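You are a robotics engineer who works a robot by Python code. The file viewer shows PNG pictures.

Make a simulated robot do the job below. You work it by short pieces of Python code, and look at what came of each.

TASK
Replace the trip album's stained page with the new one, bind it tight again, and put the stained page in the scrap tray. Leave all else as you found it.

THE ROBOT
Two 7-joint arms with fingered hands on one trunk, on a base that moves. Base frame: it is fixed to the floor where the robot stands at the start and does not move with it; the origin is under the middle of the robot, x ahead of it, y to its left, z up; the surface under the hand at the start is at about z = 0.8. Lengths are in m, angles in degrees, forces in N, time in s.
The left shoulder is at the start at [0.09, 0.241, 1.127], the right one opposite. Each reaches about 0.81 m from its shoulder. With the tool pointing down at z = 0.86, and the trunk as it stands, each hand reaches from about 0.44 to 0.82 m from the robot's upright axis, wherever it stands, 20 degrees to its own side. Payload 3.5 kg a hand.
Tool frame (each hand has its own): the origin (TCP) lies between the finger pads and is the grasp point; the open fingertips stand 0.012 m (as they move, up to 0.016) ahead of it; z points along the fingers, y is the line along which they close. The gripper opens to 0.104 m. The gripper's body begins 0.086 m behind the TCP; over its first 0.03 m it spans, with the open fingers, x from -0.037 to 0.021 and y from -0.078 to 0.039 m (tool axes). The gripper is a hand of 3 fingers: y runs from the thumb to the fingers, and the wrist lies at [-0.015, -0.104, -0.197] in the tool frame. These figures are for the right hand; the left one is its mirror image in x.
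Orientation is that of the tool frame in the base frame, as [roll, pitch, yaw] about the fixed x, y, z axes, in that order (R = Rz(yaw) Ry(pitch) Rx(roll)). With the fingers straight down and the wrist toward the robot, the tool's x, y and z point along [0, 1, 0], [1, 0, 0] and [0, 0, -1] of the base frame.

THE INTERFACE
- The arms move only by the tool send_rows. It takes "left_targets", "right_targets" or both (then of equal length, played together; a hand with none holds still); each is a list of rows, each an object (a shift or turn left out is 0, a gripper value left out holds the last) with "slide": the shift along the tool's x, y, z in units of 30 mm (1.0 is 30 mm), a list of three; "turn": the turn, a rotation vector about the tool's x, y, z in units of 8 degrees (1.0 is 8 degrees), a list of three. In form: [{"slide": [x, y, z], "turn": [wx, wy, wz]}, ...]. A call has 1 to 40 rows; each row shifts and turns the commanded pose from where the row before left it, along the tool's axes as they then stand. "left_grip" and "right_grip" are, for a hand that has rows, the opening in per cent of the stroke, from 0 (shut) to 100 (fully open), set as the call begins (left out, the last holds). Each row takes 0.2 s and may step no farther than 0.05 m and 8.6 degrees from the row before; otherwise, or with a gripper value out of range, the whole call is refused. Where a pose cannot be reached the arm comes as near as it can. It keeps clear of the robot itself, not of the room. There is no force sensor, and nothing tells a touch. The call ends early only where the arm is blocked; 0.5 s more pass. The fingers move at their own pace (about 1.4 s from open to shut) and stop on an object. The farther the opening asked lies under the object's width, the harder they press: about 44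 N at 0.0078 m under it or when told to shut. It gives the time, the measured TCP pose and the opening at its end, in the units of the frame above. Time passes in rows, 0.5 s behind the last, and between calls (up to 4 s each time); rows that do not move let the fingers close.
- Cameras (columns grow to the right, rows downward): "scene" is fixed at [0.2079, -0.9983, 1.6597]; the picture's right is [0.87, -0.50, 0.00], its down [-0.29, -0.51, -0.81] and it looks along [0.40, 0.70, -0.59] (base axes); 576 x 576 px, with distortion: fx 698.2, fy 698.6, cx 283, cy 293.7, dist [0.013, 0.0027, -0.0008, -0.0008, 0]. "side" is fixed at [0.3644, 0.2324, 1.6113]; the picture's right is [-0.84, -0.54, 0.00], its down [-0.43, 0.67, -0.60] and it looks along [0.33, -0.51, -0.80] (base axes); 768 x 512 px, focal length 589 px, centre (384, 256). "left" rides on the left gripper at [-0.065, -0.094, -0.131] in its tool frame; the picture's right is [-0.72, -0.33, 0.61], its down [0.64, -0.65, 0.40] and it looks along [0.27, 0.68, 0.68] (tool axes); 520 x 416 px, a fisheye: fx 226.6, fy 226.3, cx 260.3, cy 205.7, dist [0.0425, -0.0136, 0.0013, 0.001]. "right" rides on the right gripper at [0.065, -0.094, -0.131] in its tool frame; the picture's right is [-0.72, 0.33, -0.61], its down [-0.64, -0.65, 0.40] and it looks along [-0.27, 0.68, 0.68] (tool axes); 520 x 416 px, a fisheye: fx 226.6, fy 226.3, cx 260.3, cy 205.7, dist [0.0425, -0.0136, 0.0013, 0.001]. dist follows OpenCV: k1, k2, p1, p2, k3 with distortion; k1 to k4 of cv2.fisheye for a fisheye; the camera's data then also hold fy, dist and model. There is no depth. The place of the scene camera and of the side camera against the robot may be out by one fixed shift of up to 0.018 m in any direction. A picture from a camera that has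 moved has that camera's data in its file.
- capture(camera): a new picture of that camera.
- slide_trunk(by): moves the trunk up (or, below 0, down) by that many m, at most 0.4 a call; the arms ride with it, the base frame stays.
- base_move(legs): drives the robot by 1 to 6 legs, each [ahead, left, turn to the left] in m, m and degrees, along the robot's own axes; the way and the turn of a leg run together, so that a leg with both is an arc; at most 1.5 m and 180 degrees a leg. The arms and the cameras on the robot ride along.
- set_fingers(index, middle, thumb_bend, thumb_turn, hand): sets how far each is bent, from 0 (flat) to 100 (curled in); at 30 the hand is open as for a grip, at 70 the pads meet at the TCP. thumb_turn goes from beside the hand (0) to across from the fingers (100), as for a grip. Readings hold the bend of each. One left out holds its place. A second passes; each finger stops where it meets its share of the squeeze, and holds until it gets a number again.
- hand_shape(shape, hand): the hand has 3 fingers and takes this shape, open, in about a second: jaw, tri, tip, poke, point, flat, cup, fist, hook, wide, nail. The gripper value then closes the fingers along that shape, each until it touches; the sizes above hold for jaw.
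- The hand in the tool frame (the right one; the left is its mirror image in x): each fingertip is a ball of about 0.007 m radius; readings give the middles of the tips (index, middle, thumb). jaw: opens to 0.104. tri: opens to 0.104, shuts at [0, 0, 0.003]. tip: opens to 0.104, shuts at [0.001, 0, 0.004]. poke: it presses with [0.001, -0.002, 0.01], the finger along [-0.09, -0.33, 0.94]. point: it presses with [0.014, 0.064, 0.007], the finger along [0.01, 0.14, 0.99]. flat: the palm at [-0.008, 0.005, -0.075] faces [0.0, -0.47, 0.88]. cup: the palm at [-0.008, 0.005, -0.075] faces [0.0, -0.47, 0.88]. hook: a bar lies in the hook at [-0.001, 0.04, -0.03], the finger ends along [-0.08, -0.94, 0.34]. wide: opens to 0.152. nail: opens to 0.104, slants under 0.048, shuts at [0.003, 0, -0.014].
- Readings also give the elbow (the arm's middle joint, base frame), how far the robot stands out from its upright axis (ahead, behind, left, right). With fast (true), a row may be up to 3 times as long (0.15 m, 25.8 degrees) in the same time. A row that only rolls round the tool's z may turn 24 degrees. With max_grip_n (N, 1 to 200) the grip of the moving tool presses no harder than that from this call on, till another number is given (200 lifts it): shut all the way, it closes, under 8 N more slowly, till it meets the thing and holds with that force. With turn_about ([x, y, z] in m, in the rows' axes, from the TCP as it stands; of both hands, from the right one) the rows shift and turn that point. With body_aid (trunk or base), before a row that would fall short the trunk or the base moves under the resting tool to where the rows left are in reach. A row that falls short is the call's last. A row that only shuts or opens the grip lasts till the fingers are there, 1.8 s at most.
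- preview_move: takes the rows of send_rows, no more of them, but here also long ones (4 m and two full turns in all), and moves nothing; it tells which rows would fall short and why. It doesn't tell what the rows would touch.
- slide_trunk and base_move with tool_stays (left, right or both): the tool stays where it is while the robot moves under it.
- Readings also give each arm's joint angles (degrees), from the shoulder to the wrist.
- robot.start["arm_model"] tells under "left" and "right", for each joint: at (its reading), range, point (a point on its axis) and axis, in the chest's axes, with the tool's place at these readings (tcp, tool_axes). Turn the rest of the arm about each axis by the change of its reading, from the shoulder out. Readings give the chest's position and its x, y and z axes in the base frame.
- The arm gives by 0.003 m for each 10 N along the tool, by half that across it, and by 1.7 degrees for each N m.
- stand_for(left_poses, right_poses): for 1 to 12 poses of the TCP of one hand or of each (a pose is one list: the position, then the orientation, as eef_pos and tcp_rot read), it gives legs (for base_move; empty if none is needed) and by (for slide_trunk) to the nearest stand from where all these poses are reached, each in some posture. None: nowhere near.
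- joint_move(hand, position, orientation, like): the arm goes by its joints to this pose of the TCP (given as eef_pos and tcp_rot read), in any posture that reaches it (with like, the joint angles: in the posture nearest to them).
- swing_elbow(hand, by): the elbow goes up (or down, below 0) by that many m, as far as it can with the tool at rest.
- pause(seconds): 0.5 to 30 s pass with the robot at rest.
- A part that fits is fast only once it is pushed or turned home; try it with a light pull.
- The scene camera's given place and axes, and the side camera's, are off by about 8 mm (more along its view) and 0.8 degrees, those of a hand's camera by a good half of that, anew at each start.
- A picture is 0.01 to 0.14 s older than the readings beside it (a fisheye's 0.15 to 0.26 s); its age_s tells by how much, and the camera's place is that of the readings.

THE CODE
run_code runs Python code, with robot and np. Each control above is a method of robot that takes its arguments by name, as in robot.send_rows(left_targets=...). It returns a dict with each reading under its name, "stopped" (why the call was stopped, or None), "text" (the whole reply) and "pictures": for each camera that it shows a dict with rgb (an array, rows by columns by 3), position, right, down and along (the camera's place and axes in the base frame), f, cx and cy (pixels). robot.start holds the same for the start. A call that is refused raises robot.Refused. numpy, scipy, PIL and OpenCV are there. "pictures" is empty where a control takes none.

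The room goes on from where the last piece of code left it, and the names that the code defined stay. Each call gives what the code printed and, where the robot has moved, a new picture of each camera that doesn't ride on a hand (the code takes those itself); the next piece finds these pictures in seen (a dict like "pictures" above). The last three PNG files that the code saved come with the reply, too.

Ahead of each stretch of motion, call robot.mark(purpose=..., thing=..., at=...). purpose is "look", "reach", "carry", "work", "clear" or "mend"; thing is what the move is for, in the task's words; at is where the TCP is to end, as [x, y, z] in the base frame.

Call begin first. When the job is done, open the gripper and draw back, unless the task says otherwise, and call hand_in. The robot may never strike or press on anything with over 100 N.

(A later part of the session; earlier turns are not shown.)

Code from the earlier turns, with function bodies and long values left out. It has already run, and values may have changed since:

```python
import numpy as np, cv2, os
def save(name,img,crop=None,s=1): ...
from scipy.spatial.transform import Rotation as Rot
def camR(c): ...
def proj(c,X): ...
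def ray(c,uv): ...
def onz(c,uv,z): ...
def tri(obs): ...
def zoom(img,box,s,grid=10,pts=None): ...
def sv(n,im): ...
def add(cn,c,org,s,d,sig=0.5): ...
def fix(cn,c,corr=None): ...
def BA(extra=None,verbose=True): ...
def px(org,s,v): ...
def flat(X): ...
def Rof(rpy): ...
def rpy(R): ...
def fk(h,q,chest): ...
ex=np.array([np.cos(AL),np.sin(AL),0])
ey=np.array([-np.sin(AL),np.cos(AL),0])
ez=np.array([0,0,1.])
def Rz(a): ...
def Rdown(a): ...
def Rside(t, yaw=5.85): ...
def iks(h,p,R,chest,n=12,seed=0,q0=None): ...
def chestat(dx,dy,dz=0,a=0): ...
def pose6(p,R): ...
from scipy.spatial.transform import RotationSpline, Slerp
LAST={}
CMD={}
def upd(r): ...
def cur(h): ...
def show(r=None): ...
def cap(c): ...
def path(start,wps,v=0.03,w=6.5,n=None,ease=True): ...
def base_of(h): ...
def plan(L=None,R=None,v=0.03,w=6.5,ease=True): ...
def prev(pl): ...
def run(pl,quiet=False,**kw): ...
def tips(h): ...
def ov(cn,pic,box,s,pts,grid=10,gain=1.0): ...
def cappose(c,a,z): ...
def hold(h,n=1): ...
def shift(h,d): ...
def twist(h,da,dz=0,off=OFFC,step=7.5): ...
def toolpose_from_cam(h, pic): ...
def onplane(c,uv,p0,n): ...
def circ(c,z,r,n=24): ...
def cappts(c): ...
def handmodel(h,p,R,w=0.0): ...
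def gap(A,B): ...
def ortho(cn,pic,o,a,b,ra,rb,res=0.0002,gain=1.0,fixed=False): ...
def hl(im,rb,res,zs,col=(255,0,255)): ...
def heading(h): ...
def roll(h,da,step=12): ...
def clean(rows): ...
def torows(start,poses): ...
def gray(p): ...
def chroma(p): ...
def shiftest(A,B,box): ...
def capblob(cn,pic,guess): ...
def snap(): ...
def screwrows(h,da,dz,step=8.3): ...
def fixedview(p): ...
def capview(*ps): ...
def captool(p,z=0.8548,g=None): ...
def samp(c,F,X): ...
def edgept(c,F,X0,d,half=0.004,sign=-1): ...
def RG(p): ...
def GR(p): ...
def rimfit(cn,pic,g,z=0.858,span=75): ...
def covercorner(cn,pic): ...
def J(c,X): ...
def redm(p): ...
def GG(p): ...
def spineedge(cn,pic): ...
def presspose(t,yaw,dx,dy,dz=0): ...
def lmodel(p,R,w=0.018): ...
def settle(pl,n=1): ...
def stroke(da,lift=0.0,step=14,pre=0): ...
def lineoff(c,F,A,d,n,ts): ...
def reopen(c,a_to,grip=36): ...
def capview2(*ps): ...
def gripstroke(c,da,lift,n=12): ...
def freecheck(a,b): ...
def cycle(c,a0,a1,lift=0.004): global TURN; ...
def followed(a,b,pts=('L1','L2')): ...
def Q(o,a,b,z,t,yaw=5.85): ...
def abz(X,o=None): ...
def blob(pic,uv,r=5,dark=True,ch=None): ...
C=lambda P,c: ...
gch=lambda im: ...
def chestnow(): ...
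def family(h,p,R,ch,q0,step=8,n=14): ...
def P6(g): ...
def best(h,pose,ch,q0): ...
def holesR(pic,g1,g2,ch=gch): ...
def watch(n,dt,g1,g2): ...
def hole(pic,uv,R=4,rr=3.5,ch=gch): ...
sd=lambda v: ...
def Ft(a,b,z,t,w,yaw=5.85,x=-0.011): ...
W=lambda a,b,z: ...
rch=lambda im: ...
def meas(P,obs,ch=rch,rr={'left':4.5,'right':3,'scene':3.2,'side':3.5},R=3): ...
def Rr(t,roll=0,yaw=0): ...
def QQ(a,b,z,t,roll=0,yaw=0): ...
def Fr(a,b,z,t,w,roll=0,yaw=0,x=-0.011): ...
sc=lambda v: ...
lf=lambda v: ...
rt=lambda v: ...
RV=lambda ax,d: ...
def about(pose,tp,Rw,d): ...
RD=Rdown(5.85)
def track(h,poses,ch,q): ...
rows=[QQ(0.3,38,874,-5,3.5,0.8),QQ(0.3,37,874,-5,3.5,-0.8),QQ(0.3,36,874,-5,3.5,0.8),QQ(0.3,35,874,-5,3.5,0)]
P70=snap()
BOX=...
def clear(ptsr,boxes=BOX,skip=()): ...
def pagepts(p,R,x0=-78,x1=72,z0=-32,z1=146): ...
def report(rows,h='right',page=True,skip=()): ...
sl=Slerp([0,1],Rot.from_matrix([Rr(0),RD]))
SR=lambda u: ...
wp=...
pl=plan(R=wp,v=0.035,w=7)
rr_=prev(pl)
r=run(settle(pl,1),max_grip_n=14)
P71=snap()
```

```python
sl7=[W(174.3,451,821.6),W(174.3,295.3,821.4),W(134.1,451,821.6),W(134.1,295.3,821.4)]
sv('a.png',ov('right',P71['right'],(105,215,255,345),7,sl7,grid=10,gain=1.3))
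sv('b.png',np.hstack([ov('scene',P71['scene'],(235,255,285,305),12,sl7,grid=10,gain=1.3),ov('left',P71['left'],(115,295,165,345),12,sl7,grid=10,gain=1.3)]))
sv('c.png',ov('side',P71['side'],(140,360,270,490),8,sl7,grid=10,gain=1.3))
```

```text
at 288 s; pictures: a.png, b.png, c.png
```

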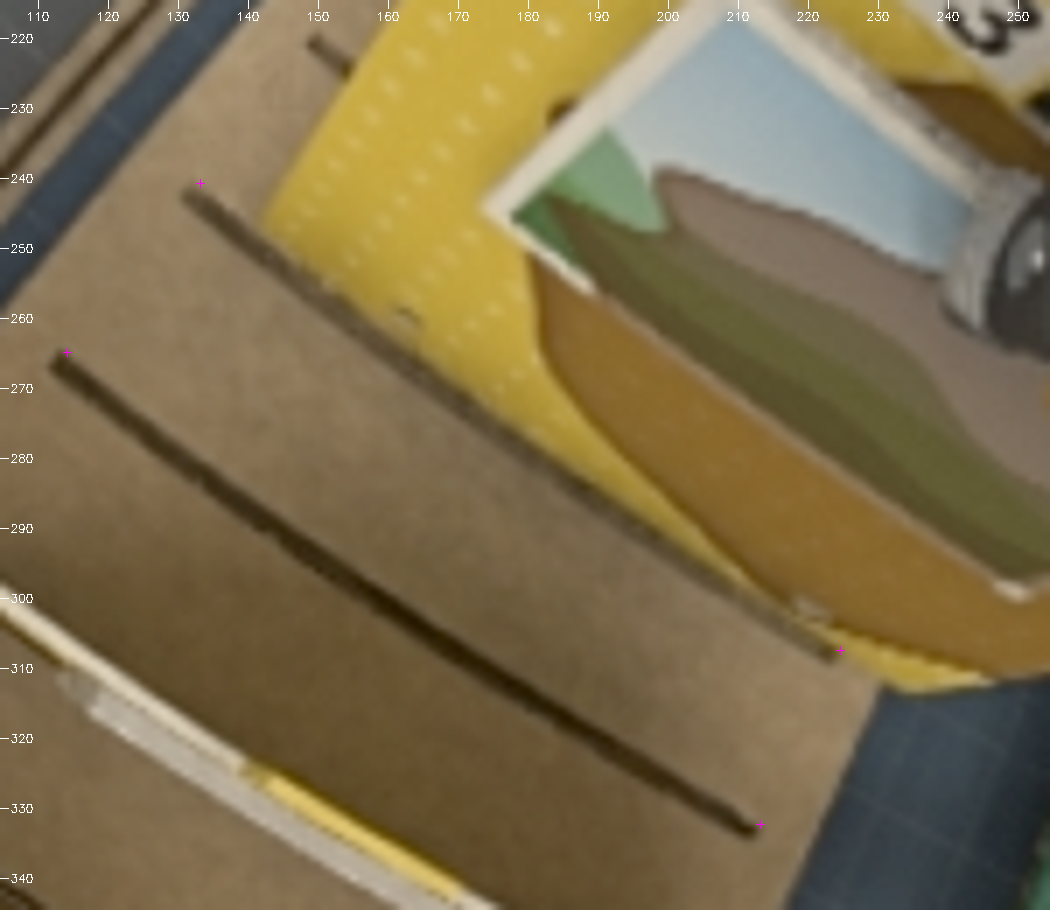

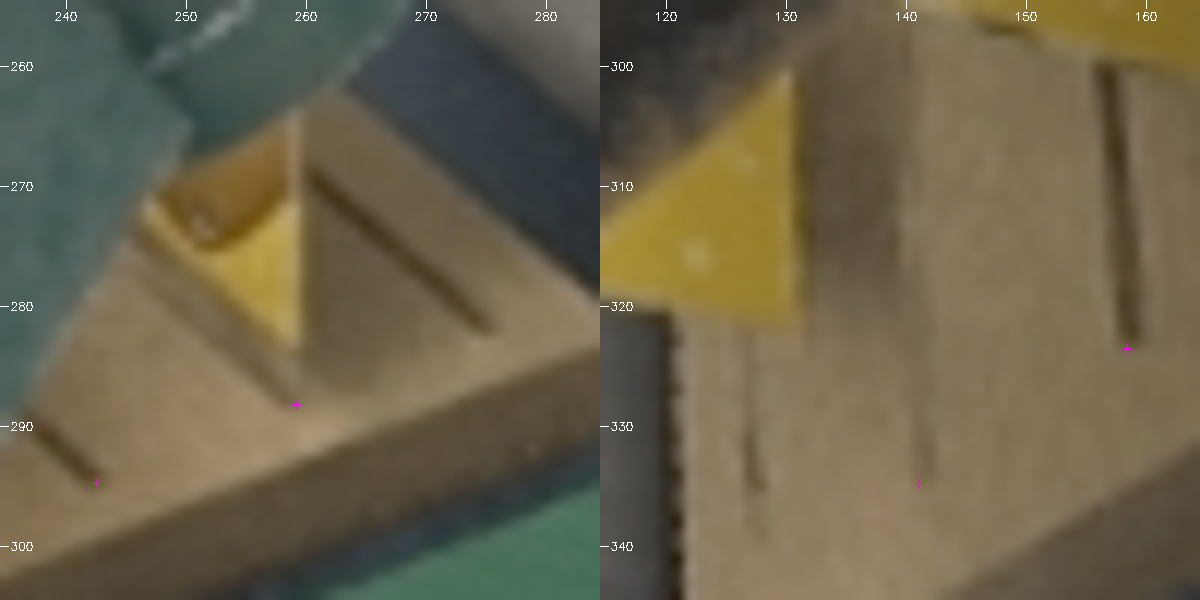

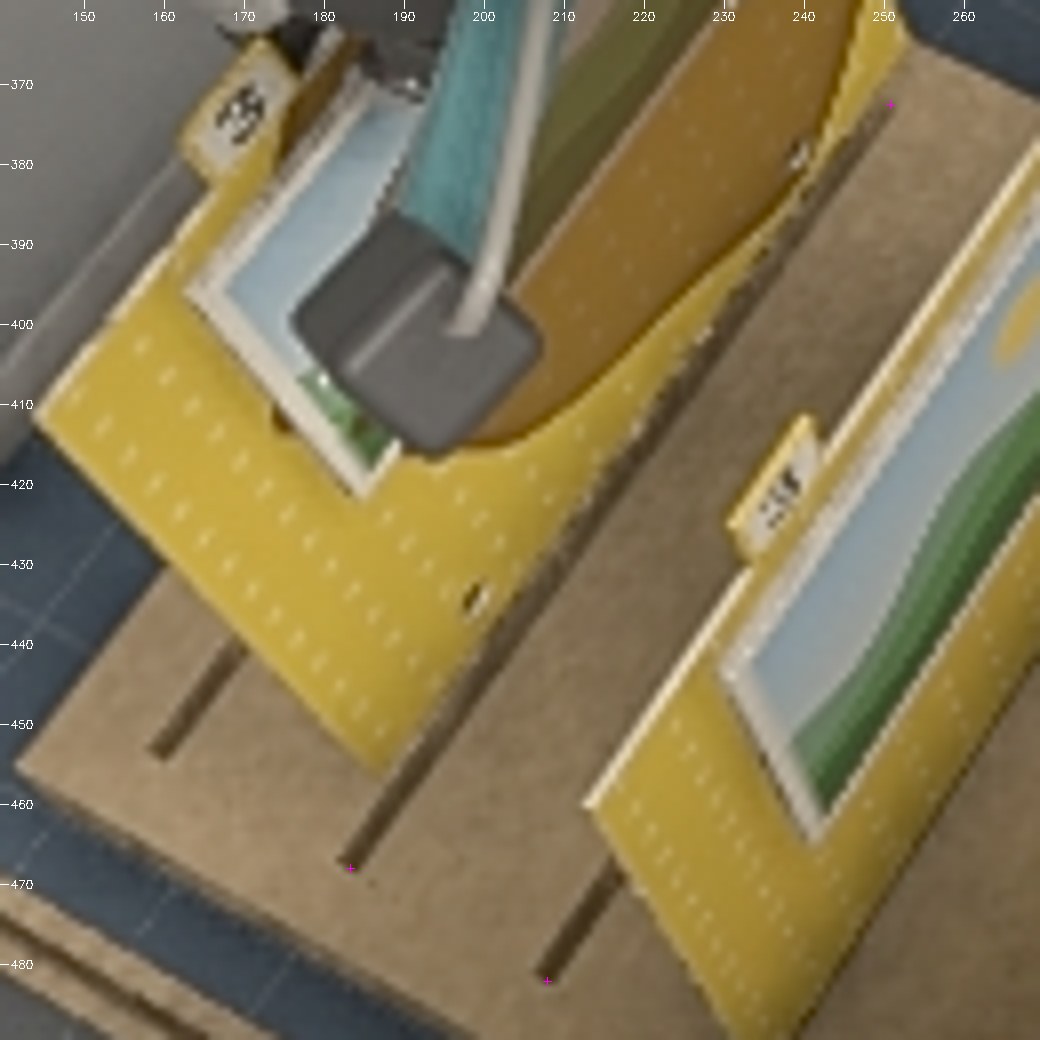

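```python
rt=lambda v:(C(P71,'right'),px((105,215),7,v)); sc=lambda v:(C(P71,'scene'),px((235,255),12,v)); lf=lambda v:(C(P71,'left'),px((115,295),12,(v[0]-600,v[1]))); sd=lambda v:(C(P71,'side'),px((140,360),8,v))
T={'BL':[rt((260,225)),lf((803,327)),sd((385,780))],'BR':[rt((905,692)),sc((298,355)),sd((910,40))],'s7L':[rt((188,190)),lf((928,482)),sd((348,866))],'s7R':[rt((836,656)),sc((290,405)),sd((888,110))],
's6L':[rt((55,360)),lf((1130,346)),sd((545,978))],'holeL':[rt((405,318)),sd((475,602))],'holeR':[rt((806,608)),sc((205,222)),sd((800,157))]}
M={}
for k,o in T.items():
    X,res=tri(o); M[k]=X; print(k,abz(X),res)
print(abz(CMD['right'][0]))
sv('a.png',ov('left',P71['left'],(225,105,345,230),8,[],grid=10,gain=1.3))
```

```text
BL [[171.9 438.1 834.7]] [[0.1, -0.7], [-0.0, 0.1], [0.8, -0.1]]
BR [[169.7 287.8 838.4]] [[0.0, -1.1], [-0.1, -0.1], [1.2, -0.1]]
s7L [[173.1 451.4 821.7]] [[1.0, -0.5], [-0.3, 0.2], [0.8, 0.9]]
s7R [[173.4 296.1 821.4]] [[0.0, -0.5], [-0.0, -0.1], [0.5, 0.0]]
s6L [[132.6 451.5 822.9]] [[0.8, -0.6], [-0.4, -0.1], [0.8, 1.0]]
holeL [[169.1 410.1 852.6]] [[-0.2, -1.3], [1.2, -0.3]]
holeR [[170.5 318.6 847.3]] [[0.1, -1.2], [-0.3, 0.1], [0.9, -0.2]]
[[174. 374. 984.]]
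at 288 s; pictures: a.png
```

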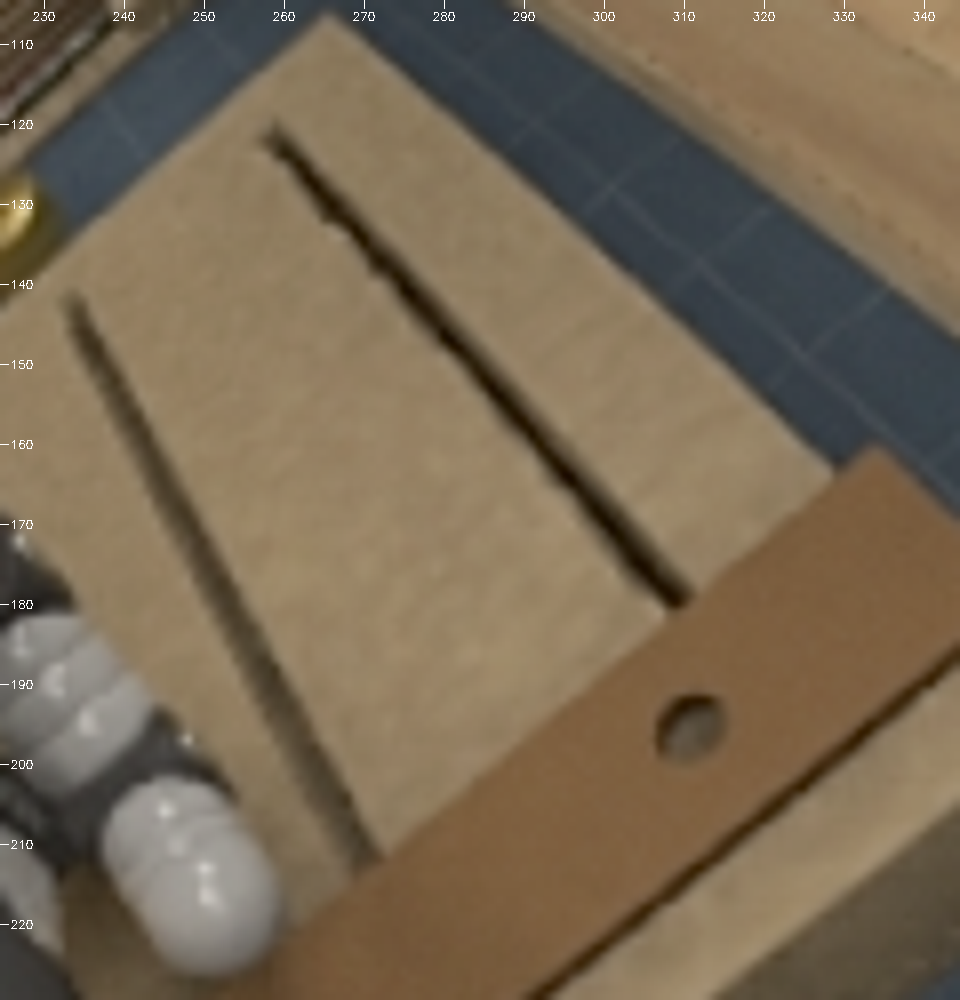

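```python
def movept(pose,X,Rw,Xnew):
    p,R=pose; return (Xnew+Rw@(p-X),Rw@R)
Xc=(M['BL']+M['BR'])/2
g=movept(CMD['right'],Xc,Rz(0.85)@RV(ex,1.4),W(172.8,373.9,825.5))
robot.mark(purpose='carry',thing='stained page',at=g[0].tolist())
r=run(settle(plan(R=[(g[0]+0.005*ez-0.002*ey,g[1]),g],v=0.005),1))
P72=snap()
sl7=[M['s7L'],M['s7R']]
sv('a.png',ov('right',P72['right'],(120,215,270,345),7,sl7,grid=10,gain=1.3))
sv('b.png',np.hstack([ov('scene',P72['scene'],(235,255,285,305),12,sl7,grid=10,gain=1.3),ov('left',P72['left'],(115,295,165,345),12,sl7,grid=10,gain=1.3)]))
sv('c.png',ov('side',P72['side'],(140,360,270,490),8,sl7,grid=10,gain=1.3))
```

```text
right pos [0.7143 0.1043 0.9725] err mm [-0.3 -1.9 -0.7] deg [-0.3  0.1 -0.1] w 0.0 bend [71.0, 71.0, 70.0, 100.0] q [146  -8 -87  70  84 -91  78]
left cam-cmd mm [ 2.  -0.2  1.7] [ 0.32  0.23 -0.22] | right cam-cmd mm [ 1.4 -1.8 -1.8] [-0.39  0.   -0.16] |
at 290 s; pictures: scene, side, a.png, b.png, c.png
```

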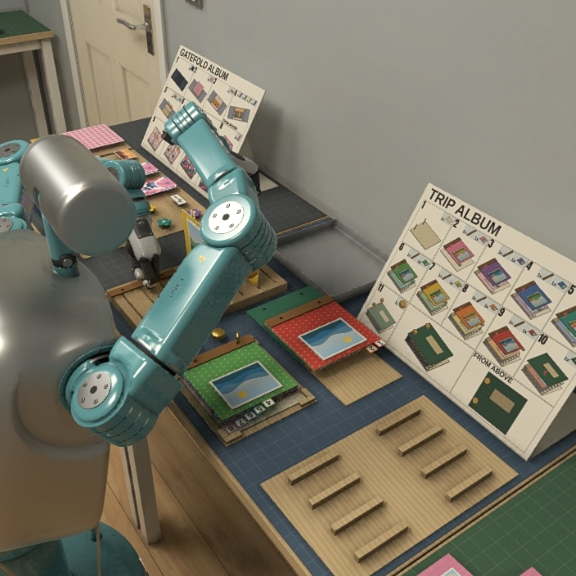

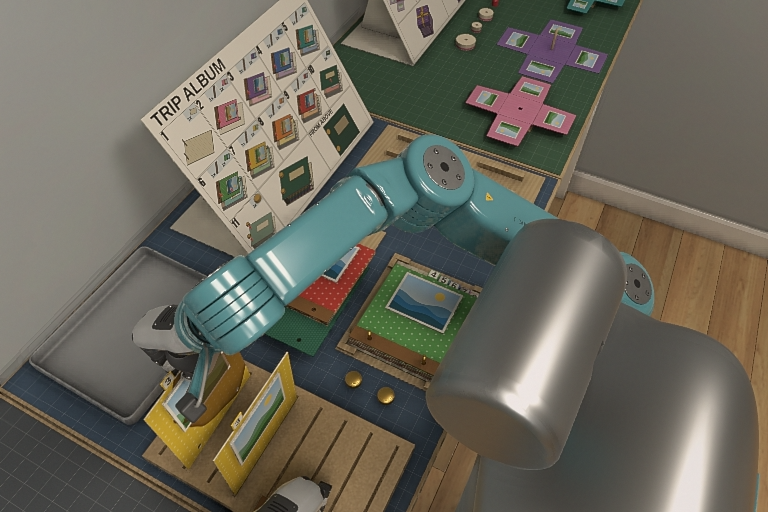

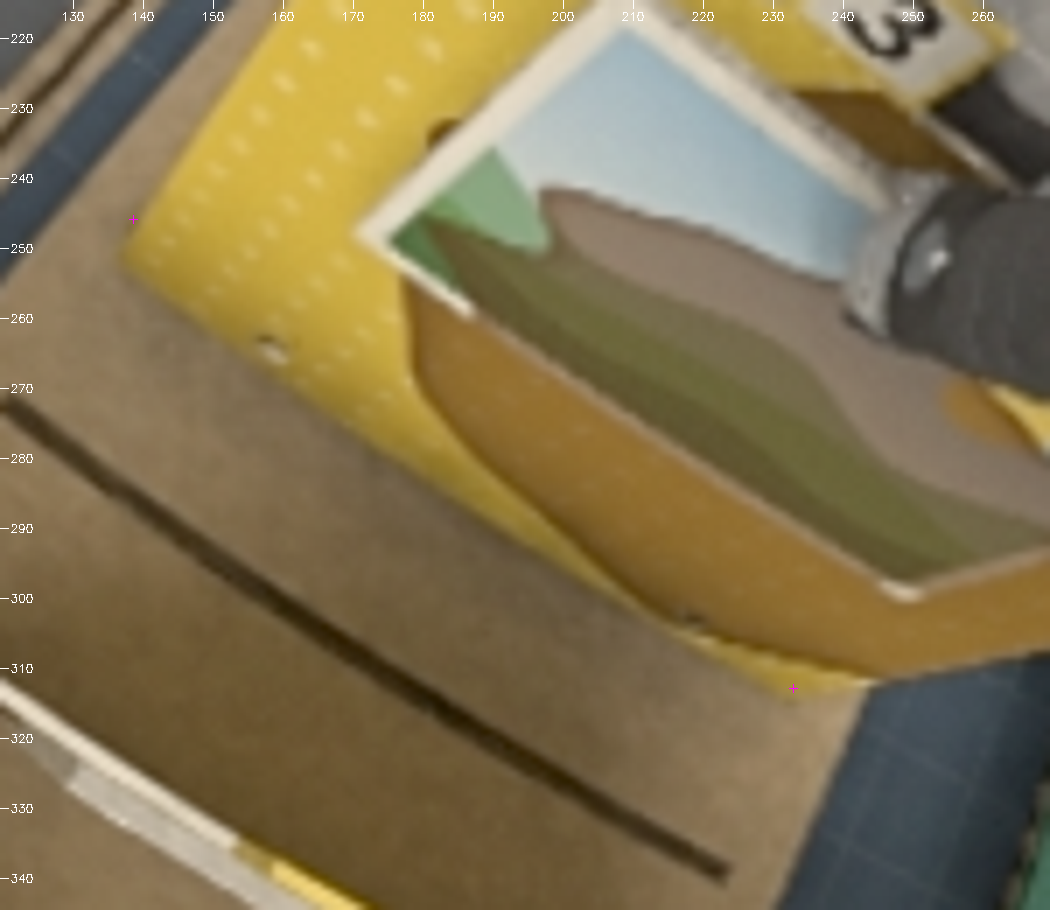

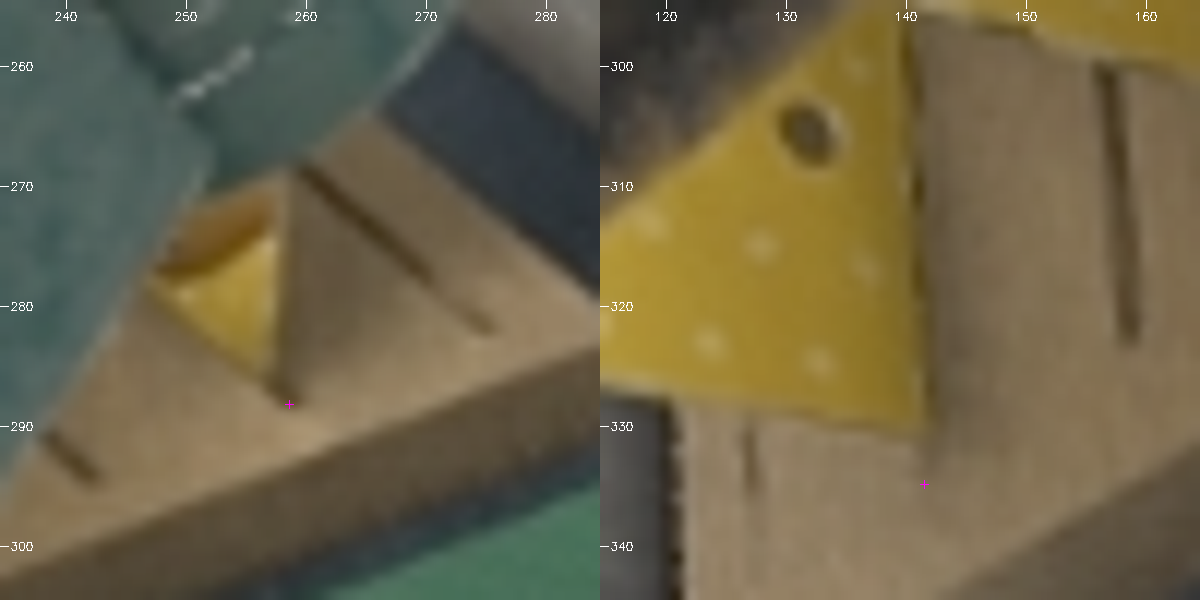

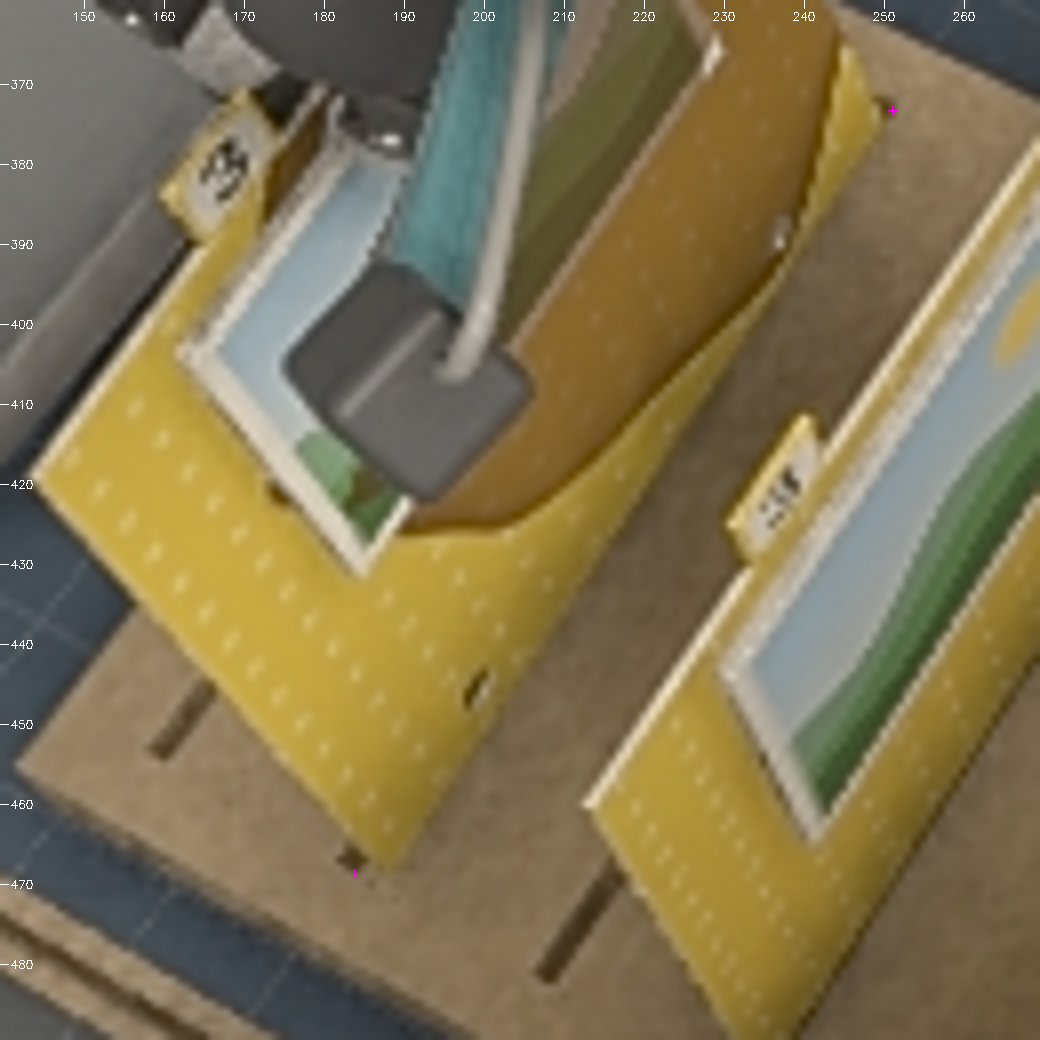

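```python
rt=lambda v:(C(P72,'right'),px((120,215),7,v)); sc=lambda v:(C(P72,'scene'),px((235,255),12,v)); lf=lambda v:(C(P72,'left'),px((115,295),12,(v[0]-600,v[1]))); sd=lambda v:(C(P72,'side'),px((140,360),8,v))
T={'BL':[rt((118,262)),lf((928,433)),sd((393,880))],'BR':[rt((790,703)),sc((272,388)),sd((884,118))]}
for k,o in T.items():
    X,res=tri(o); M[k]=X; print(k,abz(X),res)
P73=snap(); print(P72['tips']['right'],upd(robot.capture(camera='right')).get('right_fingertips'),LAST['clock'])
sv('a.png',np.hstack([zoom(P['side']['rgb'],(170,360,260,480),6) for P in(P72,P73)]))
```

```text
BL [[164.6 449.4 825.4]] [[-0.1, -0.7], [0.1, -0.1], [0.6, -0.1]]
BR [[170.9 298.1 824.9]] [[-0.0, -1.3], [-0.1, -0.1], [1.3, -0.2]]
left cam-cmd mm [ 2.  -0.2  1.7] [ 0.32  0.23 -0.22] | right cam-cmd mm [ 1.4 -1.8 -1.8] [-0.39  0.   -0.16] | 
[[ 0.0044  0.0021  0.0025]
 [-0.011   0.0048  0.003 ]
 [-0.0015 -0.005   0.0017]] None 289.6
at 290 s; pictures: a.png
```

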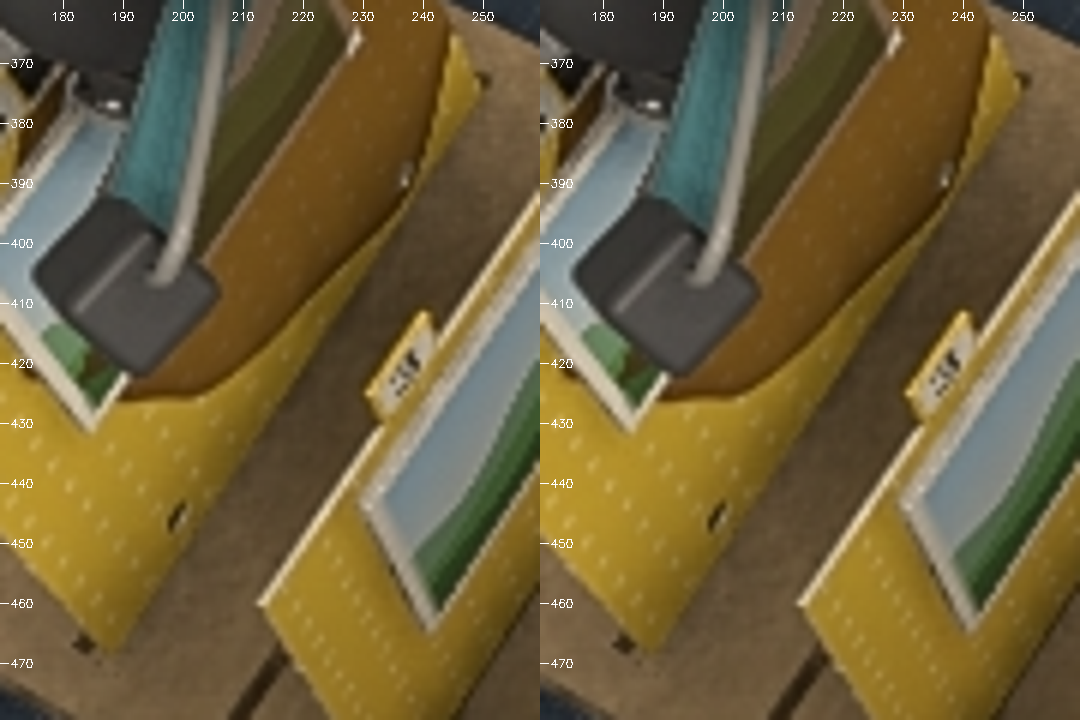

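```python
Xc=(M['BL']+M['BR'])/2
g0=movept(CMD['right'],Xc,Rz(-2.3),W(173.0,373.9,825.0))
g=(g0[0]-0.0065*ez,g0[1])
robot.mark(purpose='carry',thing='stained page',at=g[0].tolist())
r=run({'right':[g0,g0,(g0[0]-0.003*ez,g0[1]),g,g]})
P74=snap(); print(P74['tips']['right'])
sv('a.png',ov('right',P74['right'],(120,215,270,345),7,[],grid=10,gain=1.3))
sv('b.png',np.hstack([ov('scene',P74['scene'],(235,255,285,305),12,[],grid=10,gain=1.3),ov('left',P74['left'],(115,295,165,345),12,[],grid=10,gain=1.3)]))
sv('c.png',ov('side',P74['side'],(140,360,270,490),8,[],grid=10,gain=1.3))
```

```text
right pos [0.7198 0.1064 0.9656] err mm [-0.3 -0.2 -0.9] deg [-0.4  0.1  0.1] w 0.0 bend [71.0, 71.0, 70.0, 100.0] q [145  -9 -87  68  84 -91  79]
left cam-cmd mm [ 1.8 -0.1  1.6] [ 0.32  0.22 -0.27] | right cam-cmd mm [-0.6 -1.8 -2.1] [-0.41 -0.03  0.09] | 
[[ 0.0044  0.0021  0.0025]
 [-0.011   0.0048  0.003 ]
 [-0.0015 -0.005   0.0017]]
at 291 s; pictures: scene, side, a.png, b.png, c.png
```

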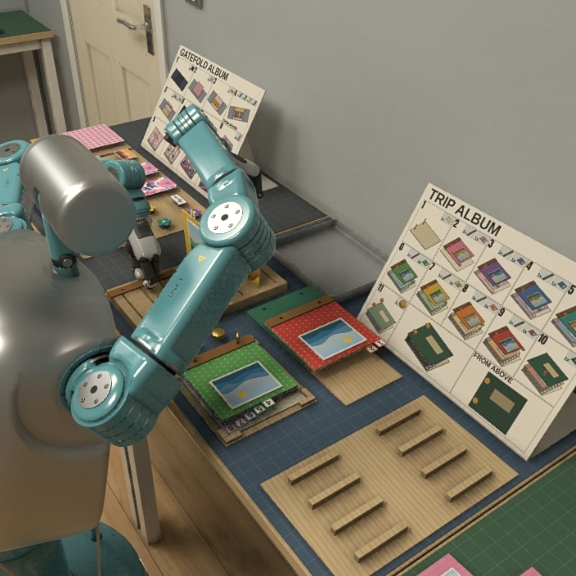

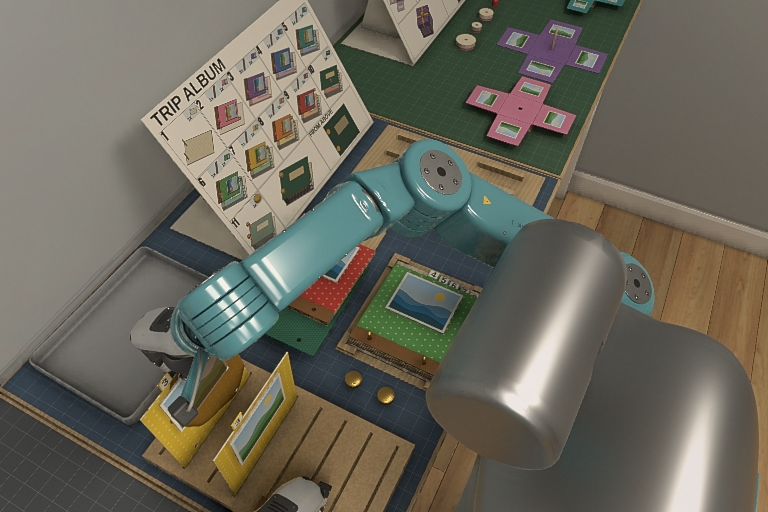

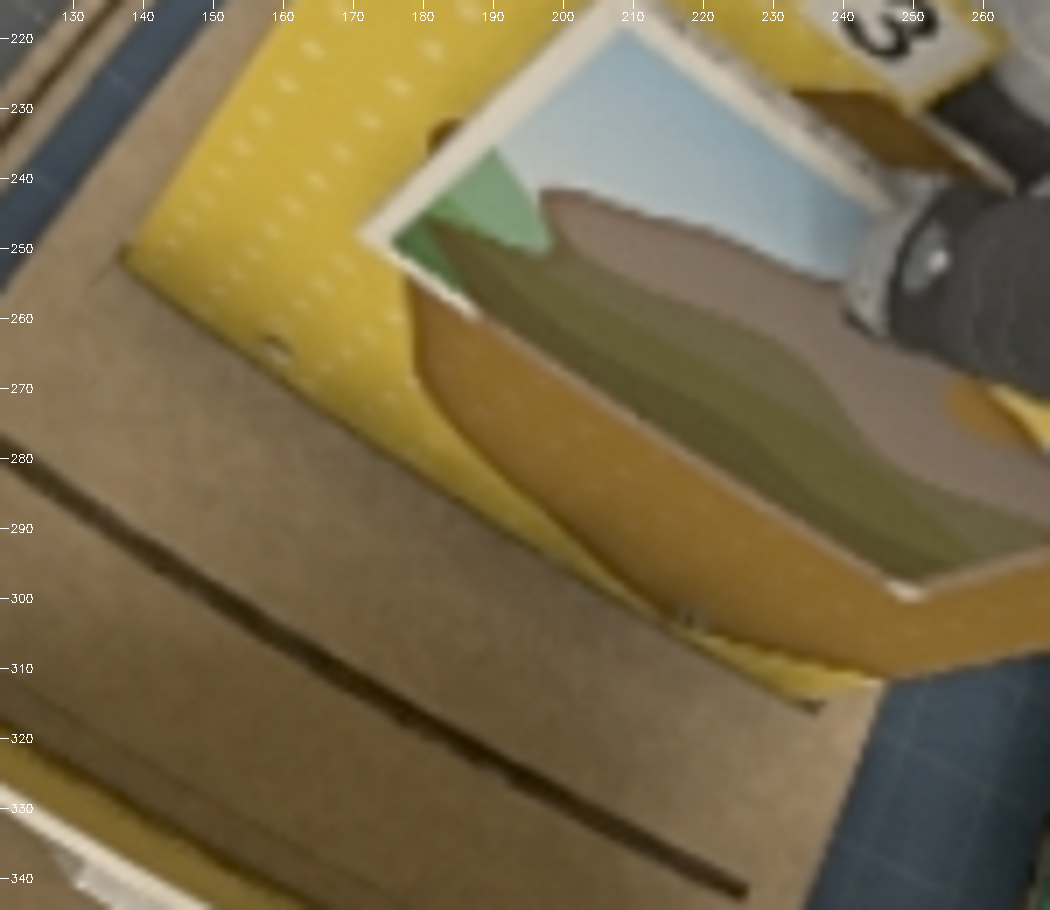

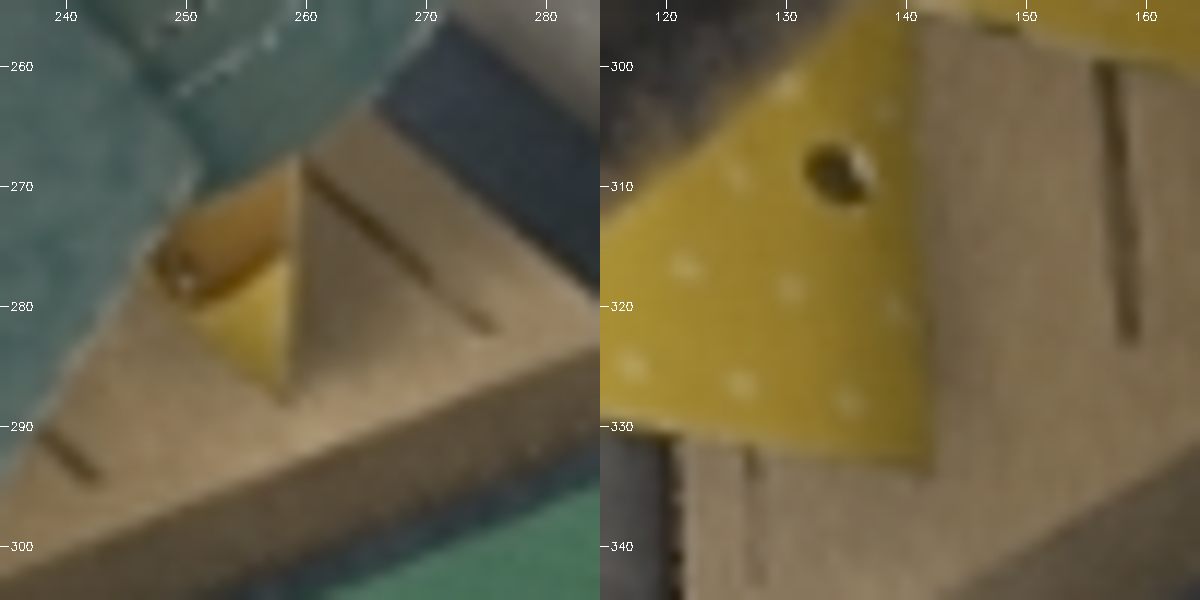

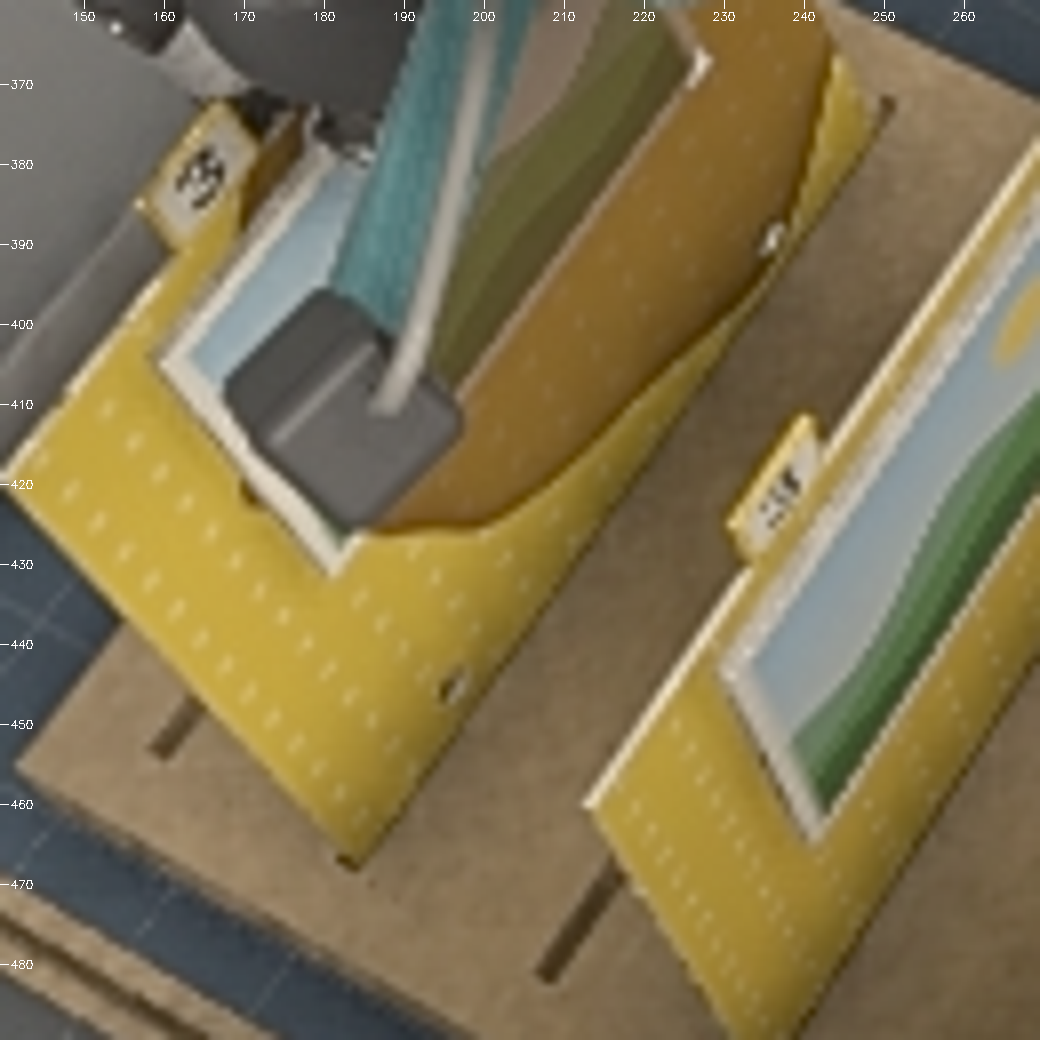

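```python
p0,R0=CMD['right']; print(abz(p0))
Xb=W(173.3,373.9,818.3)
g=movept(CMD['right'],Xb,RV(ey,-2.6),W(173.3,373.9,802.6)); print(abz(g[0]))
robot.mark(purpose='carry',thing='stained page',at=g[0].tolist())
r=run(plan(R=[g],v=0.005,w=1))
up=(g[0]+0.05*ez-0.004*ex,g[1])
robot.mark(purpose='clear',thing='stained page',at=up[0].tolist())
r=run({'right':[g]+path(g,[up],v=0.02,ease=False)},right_grip=20)
RN=RV(ey,-2)@RD
gN=(W(88.4,376.5,947),RN)
robot.mark(purpose='reach',thing='new page',at=gN[0].tolist())
pl=plan(R=[(W(135,377,1010),RD),(W(90,376.5,1002),RN),(W(87.2,376.5,980),RN),gN],v=0.022)
rr_=prev(pl); assert 'every row' in rr_['text']
r=run(settle(pl,1))
P75=snap(); print(abz(tips('right')))
sv('a.png',ov('right',P75['right'],(90,120,350,340),4,[],grid=10,gain=1.3))
sv('c.png',ov('side',P75['side'],(140,330,320,500),6,[],grid=10,gain=1.3))
```

```text
[[181.5 381.2 966.5]]
[[174.7 381.2 951. ]]
right pos [0.7129 0.1049 0.9522] err mm [-0.5 -1.   1.2] deg [0.  0.  0.1] w 0.0 bend [71.0, 71.0, 70.0, 100.0] q [145  -8 -90  75  82 -89  85]
right pos [0.7103 0.1039 0.999 ] err mm [ 0.9 -1.6 -2. ] deg [-0.1  0.2  0. ] w 0.02 bend [62.0, 63.0, 63.0, 100.0] q [148  -9 -86  68  84 -93  79]
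8 rows: every row is in reach
right fingertips at the last pose, as now bent (base frame): [[0.645, 0.099, 0.942], [0.646, 0.083, 0.943], [0.609, 0.089, 0.942]]
right pos [0.6285 0.0916 0.9458] err mm [ 0.5 -0.8 -1.2] deg [ 0.1  0.2 -0. ] w 0.02 bend [62.0, 63.0, 63.0, 100.0] q [151  -6 -88  92  89 -92  98]
left cam-cmd mm [ 1.9 -0.2  1.6] [ 0.33  0.23 -0.28] | right cam-cmd mm [ 2.1 -1.7 -2.5] [-0.07  0.1  -0.07] | 
[[106.3 381.4 942. ]
 [106.2 364.2 943.4]
 [ 70.4 374.  941.8]]
at 297 s; pictures: scene, side, a.png, c.png
```

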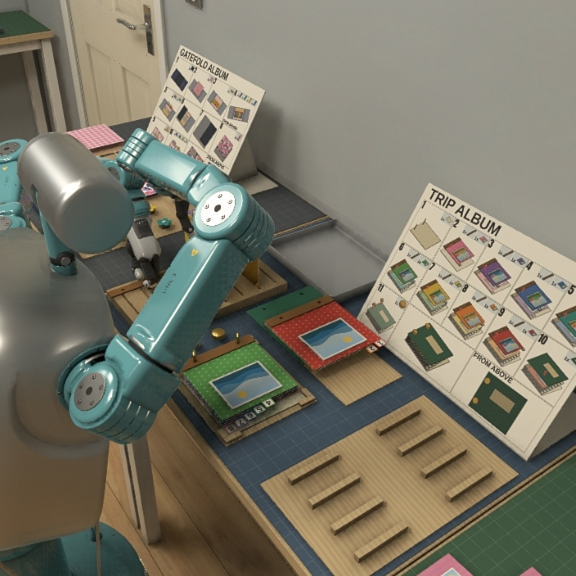

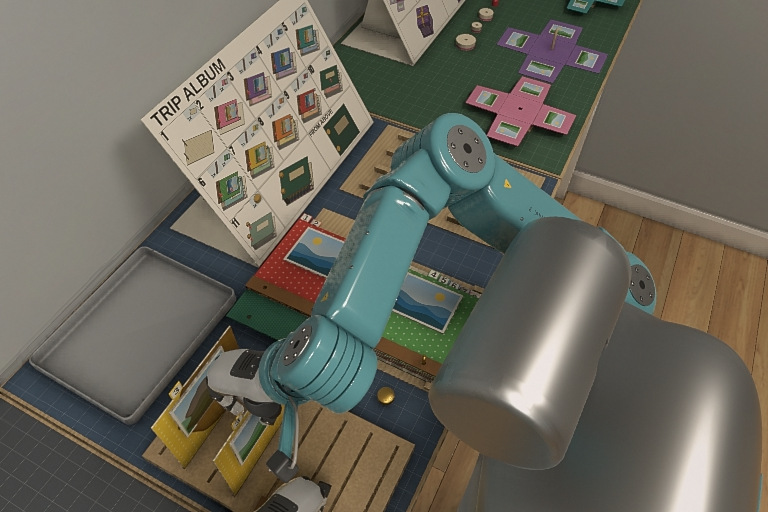

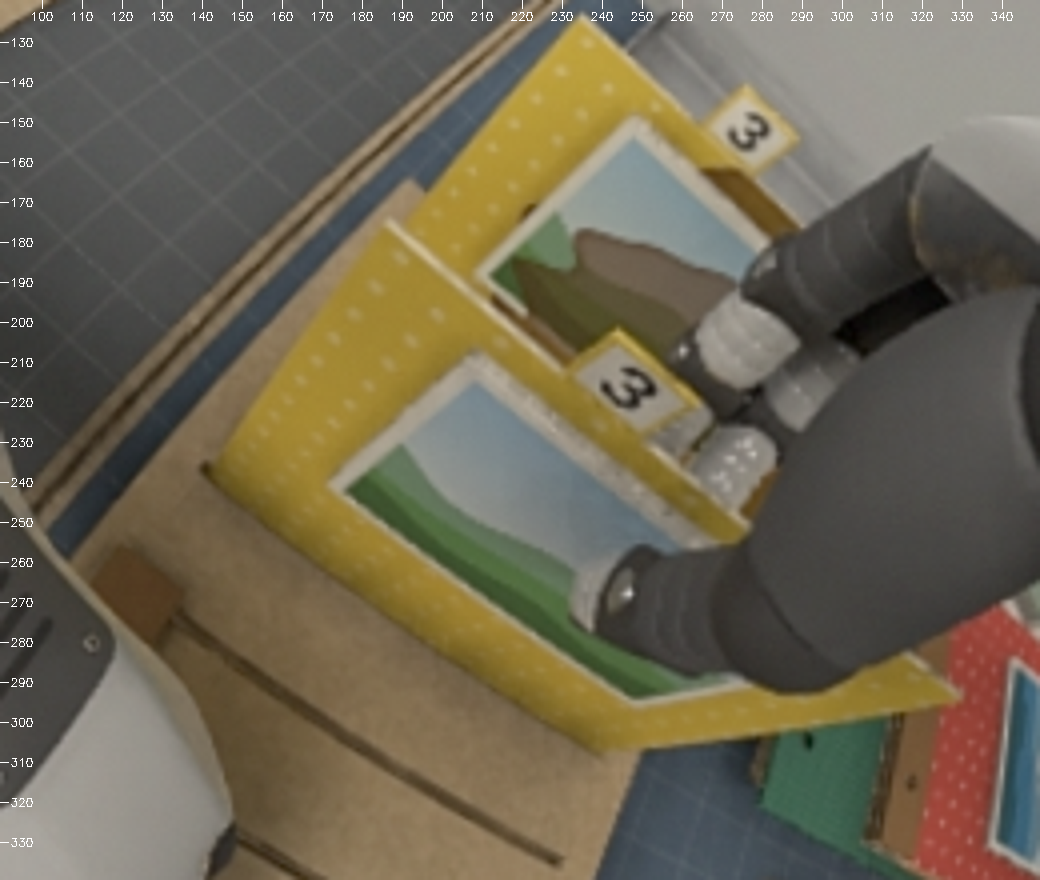

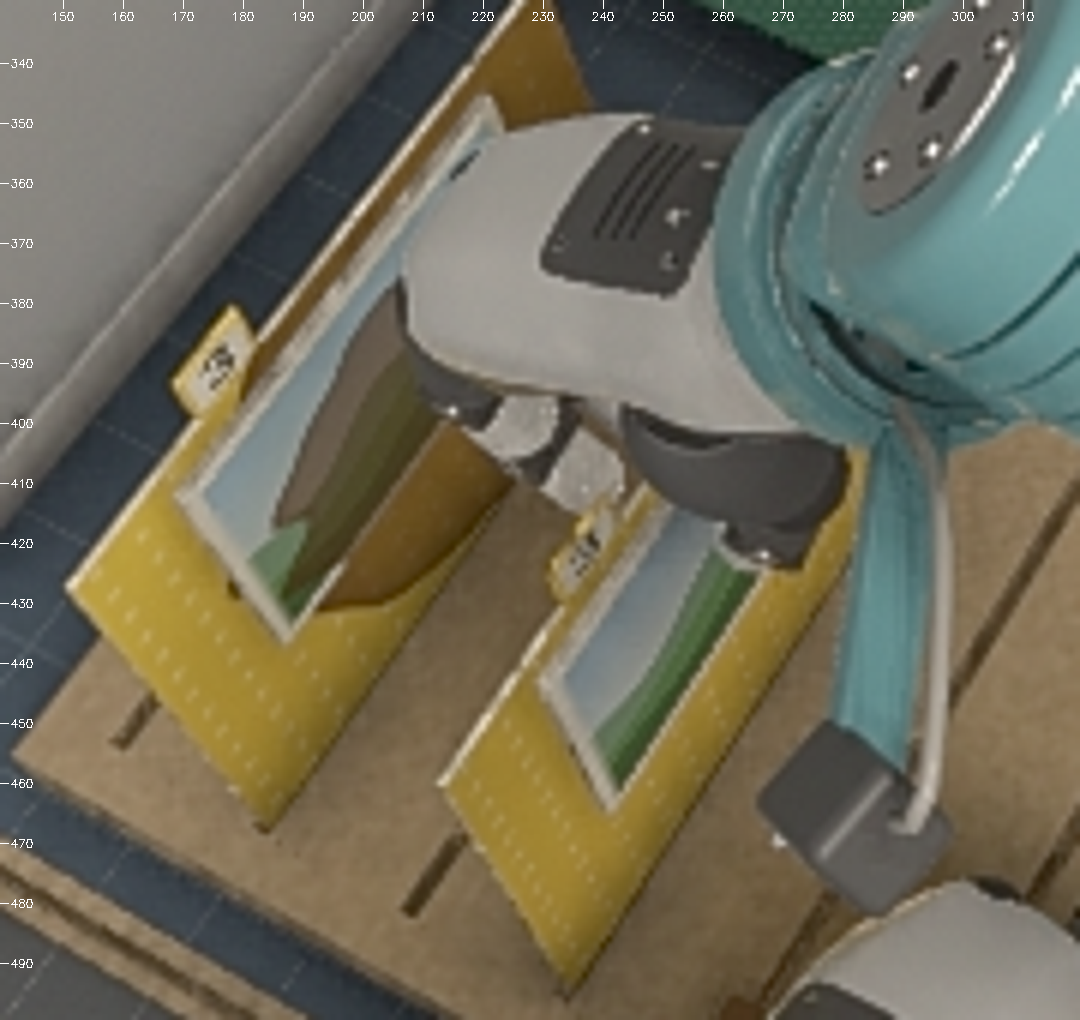

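```python
robot.mark(purpose='reach',thing='new page',at=gN[0].tolist())
r=upd(robot.set_fingers(index=70,middle=70,thumb_bend=70,hand='right'))
print(LAST['right_bend'],LAST['right_width'],LAST['right_fingertips'],cur('right')[0])
P76=snap()
g=(gN[0]+0.034*ez-0.001*ex,gN[1])
robot.mark(purpose='carry',thing='new page',at=g[0].tolist())
r=run(settle(plan(R=[g],v=0.008),1),max_grip_n=25)
print(LAST['right_fingertips'])
P77=snap()
sv('a.png',np.hstack([ov('right',P['right'],(120,160,340,330),3,[],grid=10,gain=1.3) for P in(P76,P77)]))
sv('c.png',ov('side',P77['side'],(140,330,320,500),6,[],grid=10,gain=1.3))
```

```text
[71.0, 71.0, 69.0, 100.0] 0.003 [[0.0052, 0.007, 0.003], [-0.0089, 0.0051, 0.0027], [0.0004, -0.0106, 0.0027]] [0.6285 0.0916 0.9459]
left cam-cmd mm [ 1.9 -0.2  1.6] [ 0.33  0.23 -0.28] | right cam-cmd mm [ 2.1 -1.7 -2.4] [-0.1   0.09 -0.02] | 
right pos [0.6271 0.093  0.9796] err mm [ 0.1  0.7 -1.4] deg [0.1 0.1 0.1] w 0.0029 bend [65.0, 67.0, 70.0, 100.0] q [153  -6 -85  88  91 -94  93]
[[0.0077, 0.0106, 0.0058], [-0.0099, 0.0087, 0.0061], [0.0001, -0.0048, 0.0037]]
left cam-cmd mm [ 1.9 -0.1  1.6] [ 0.33  0.23 -0.28] | right cam-cmd mm [ 0.5 -2.6 -0.9] [-0.12  0.16 -0.04] |
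at 300 s; pictures: scene, side, a.png, c.png
```

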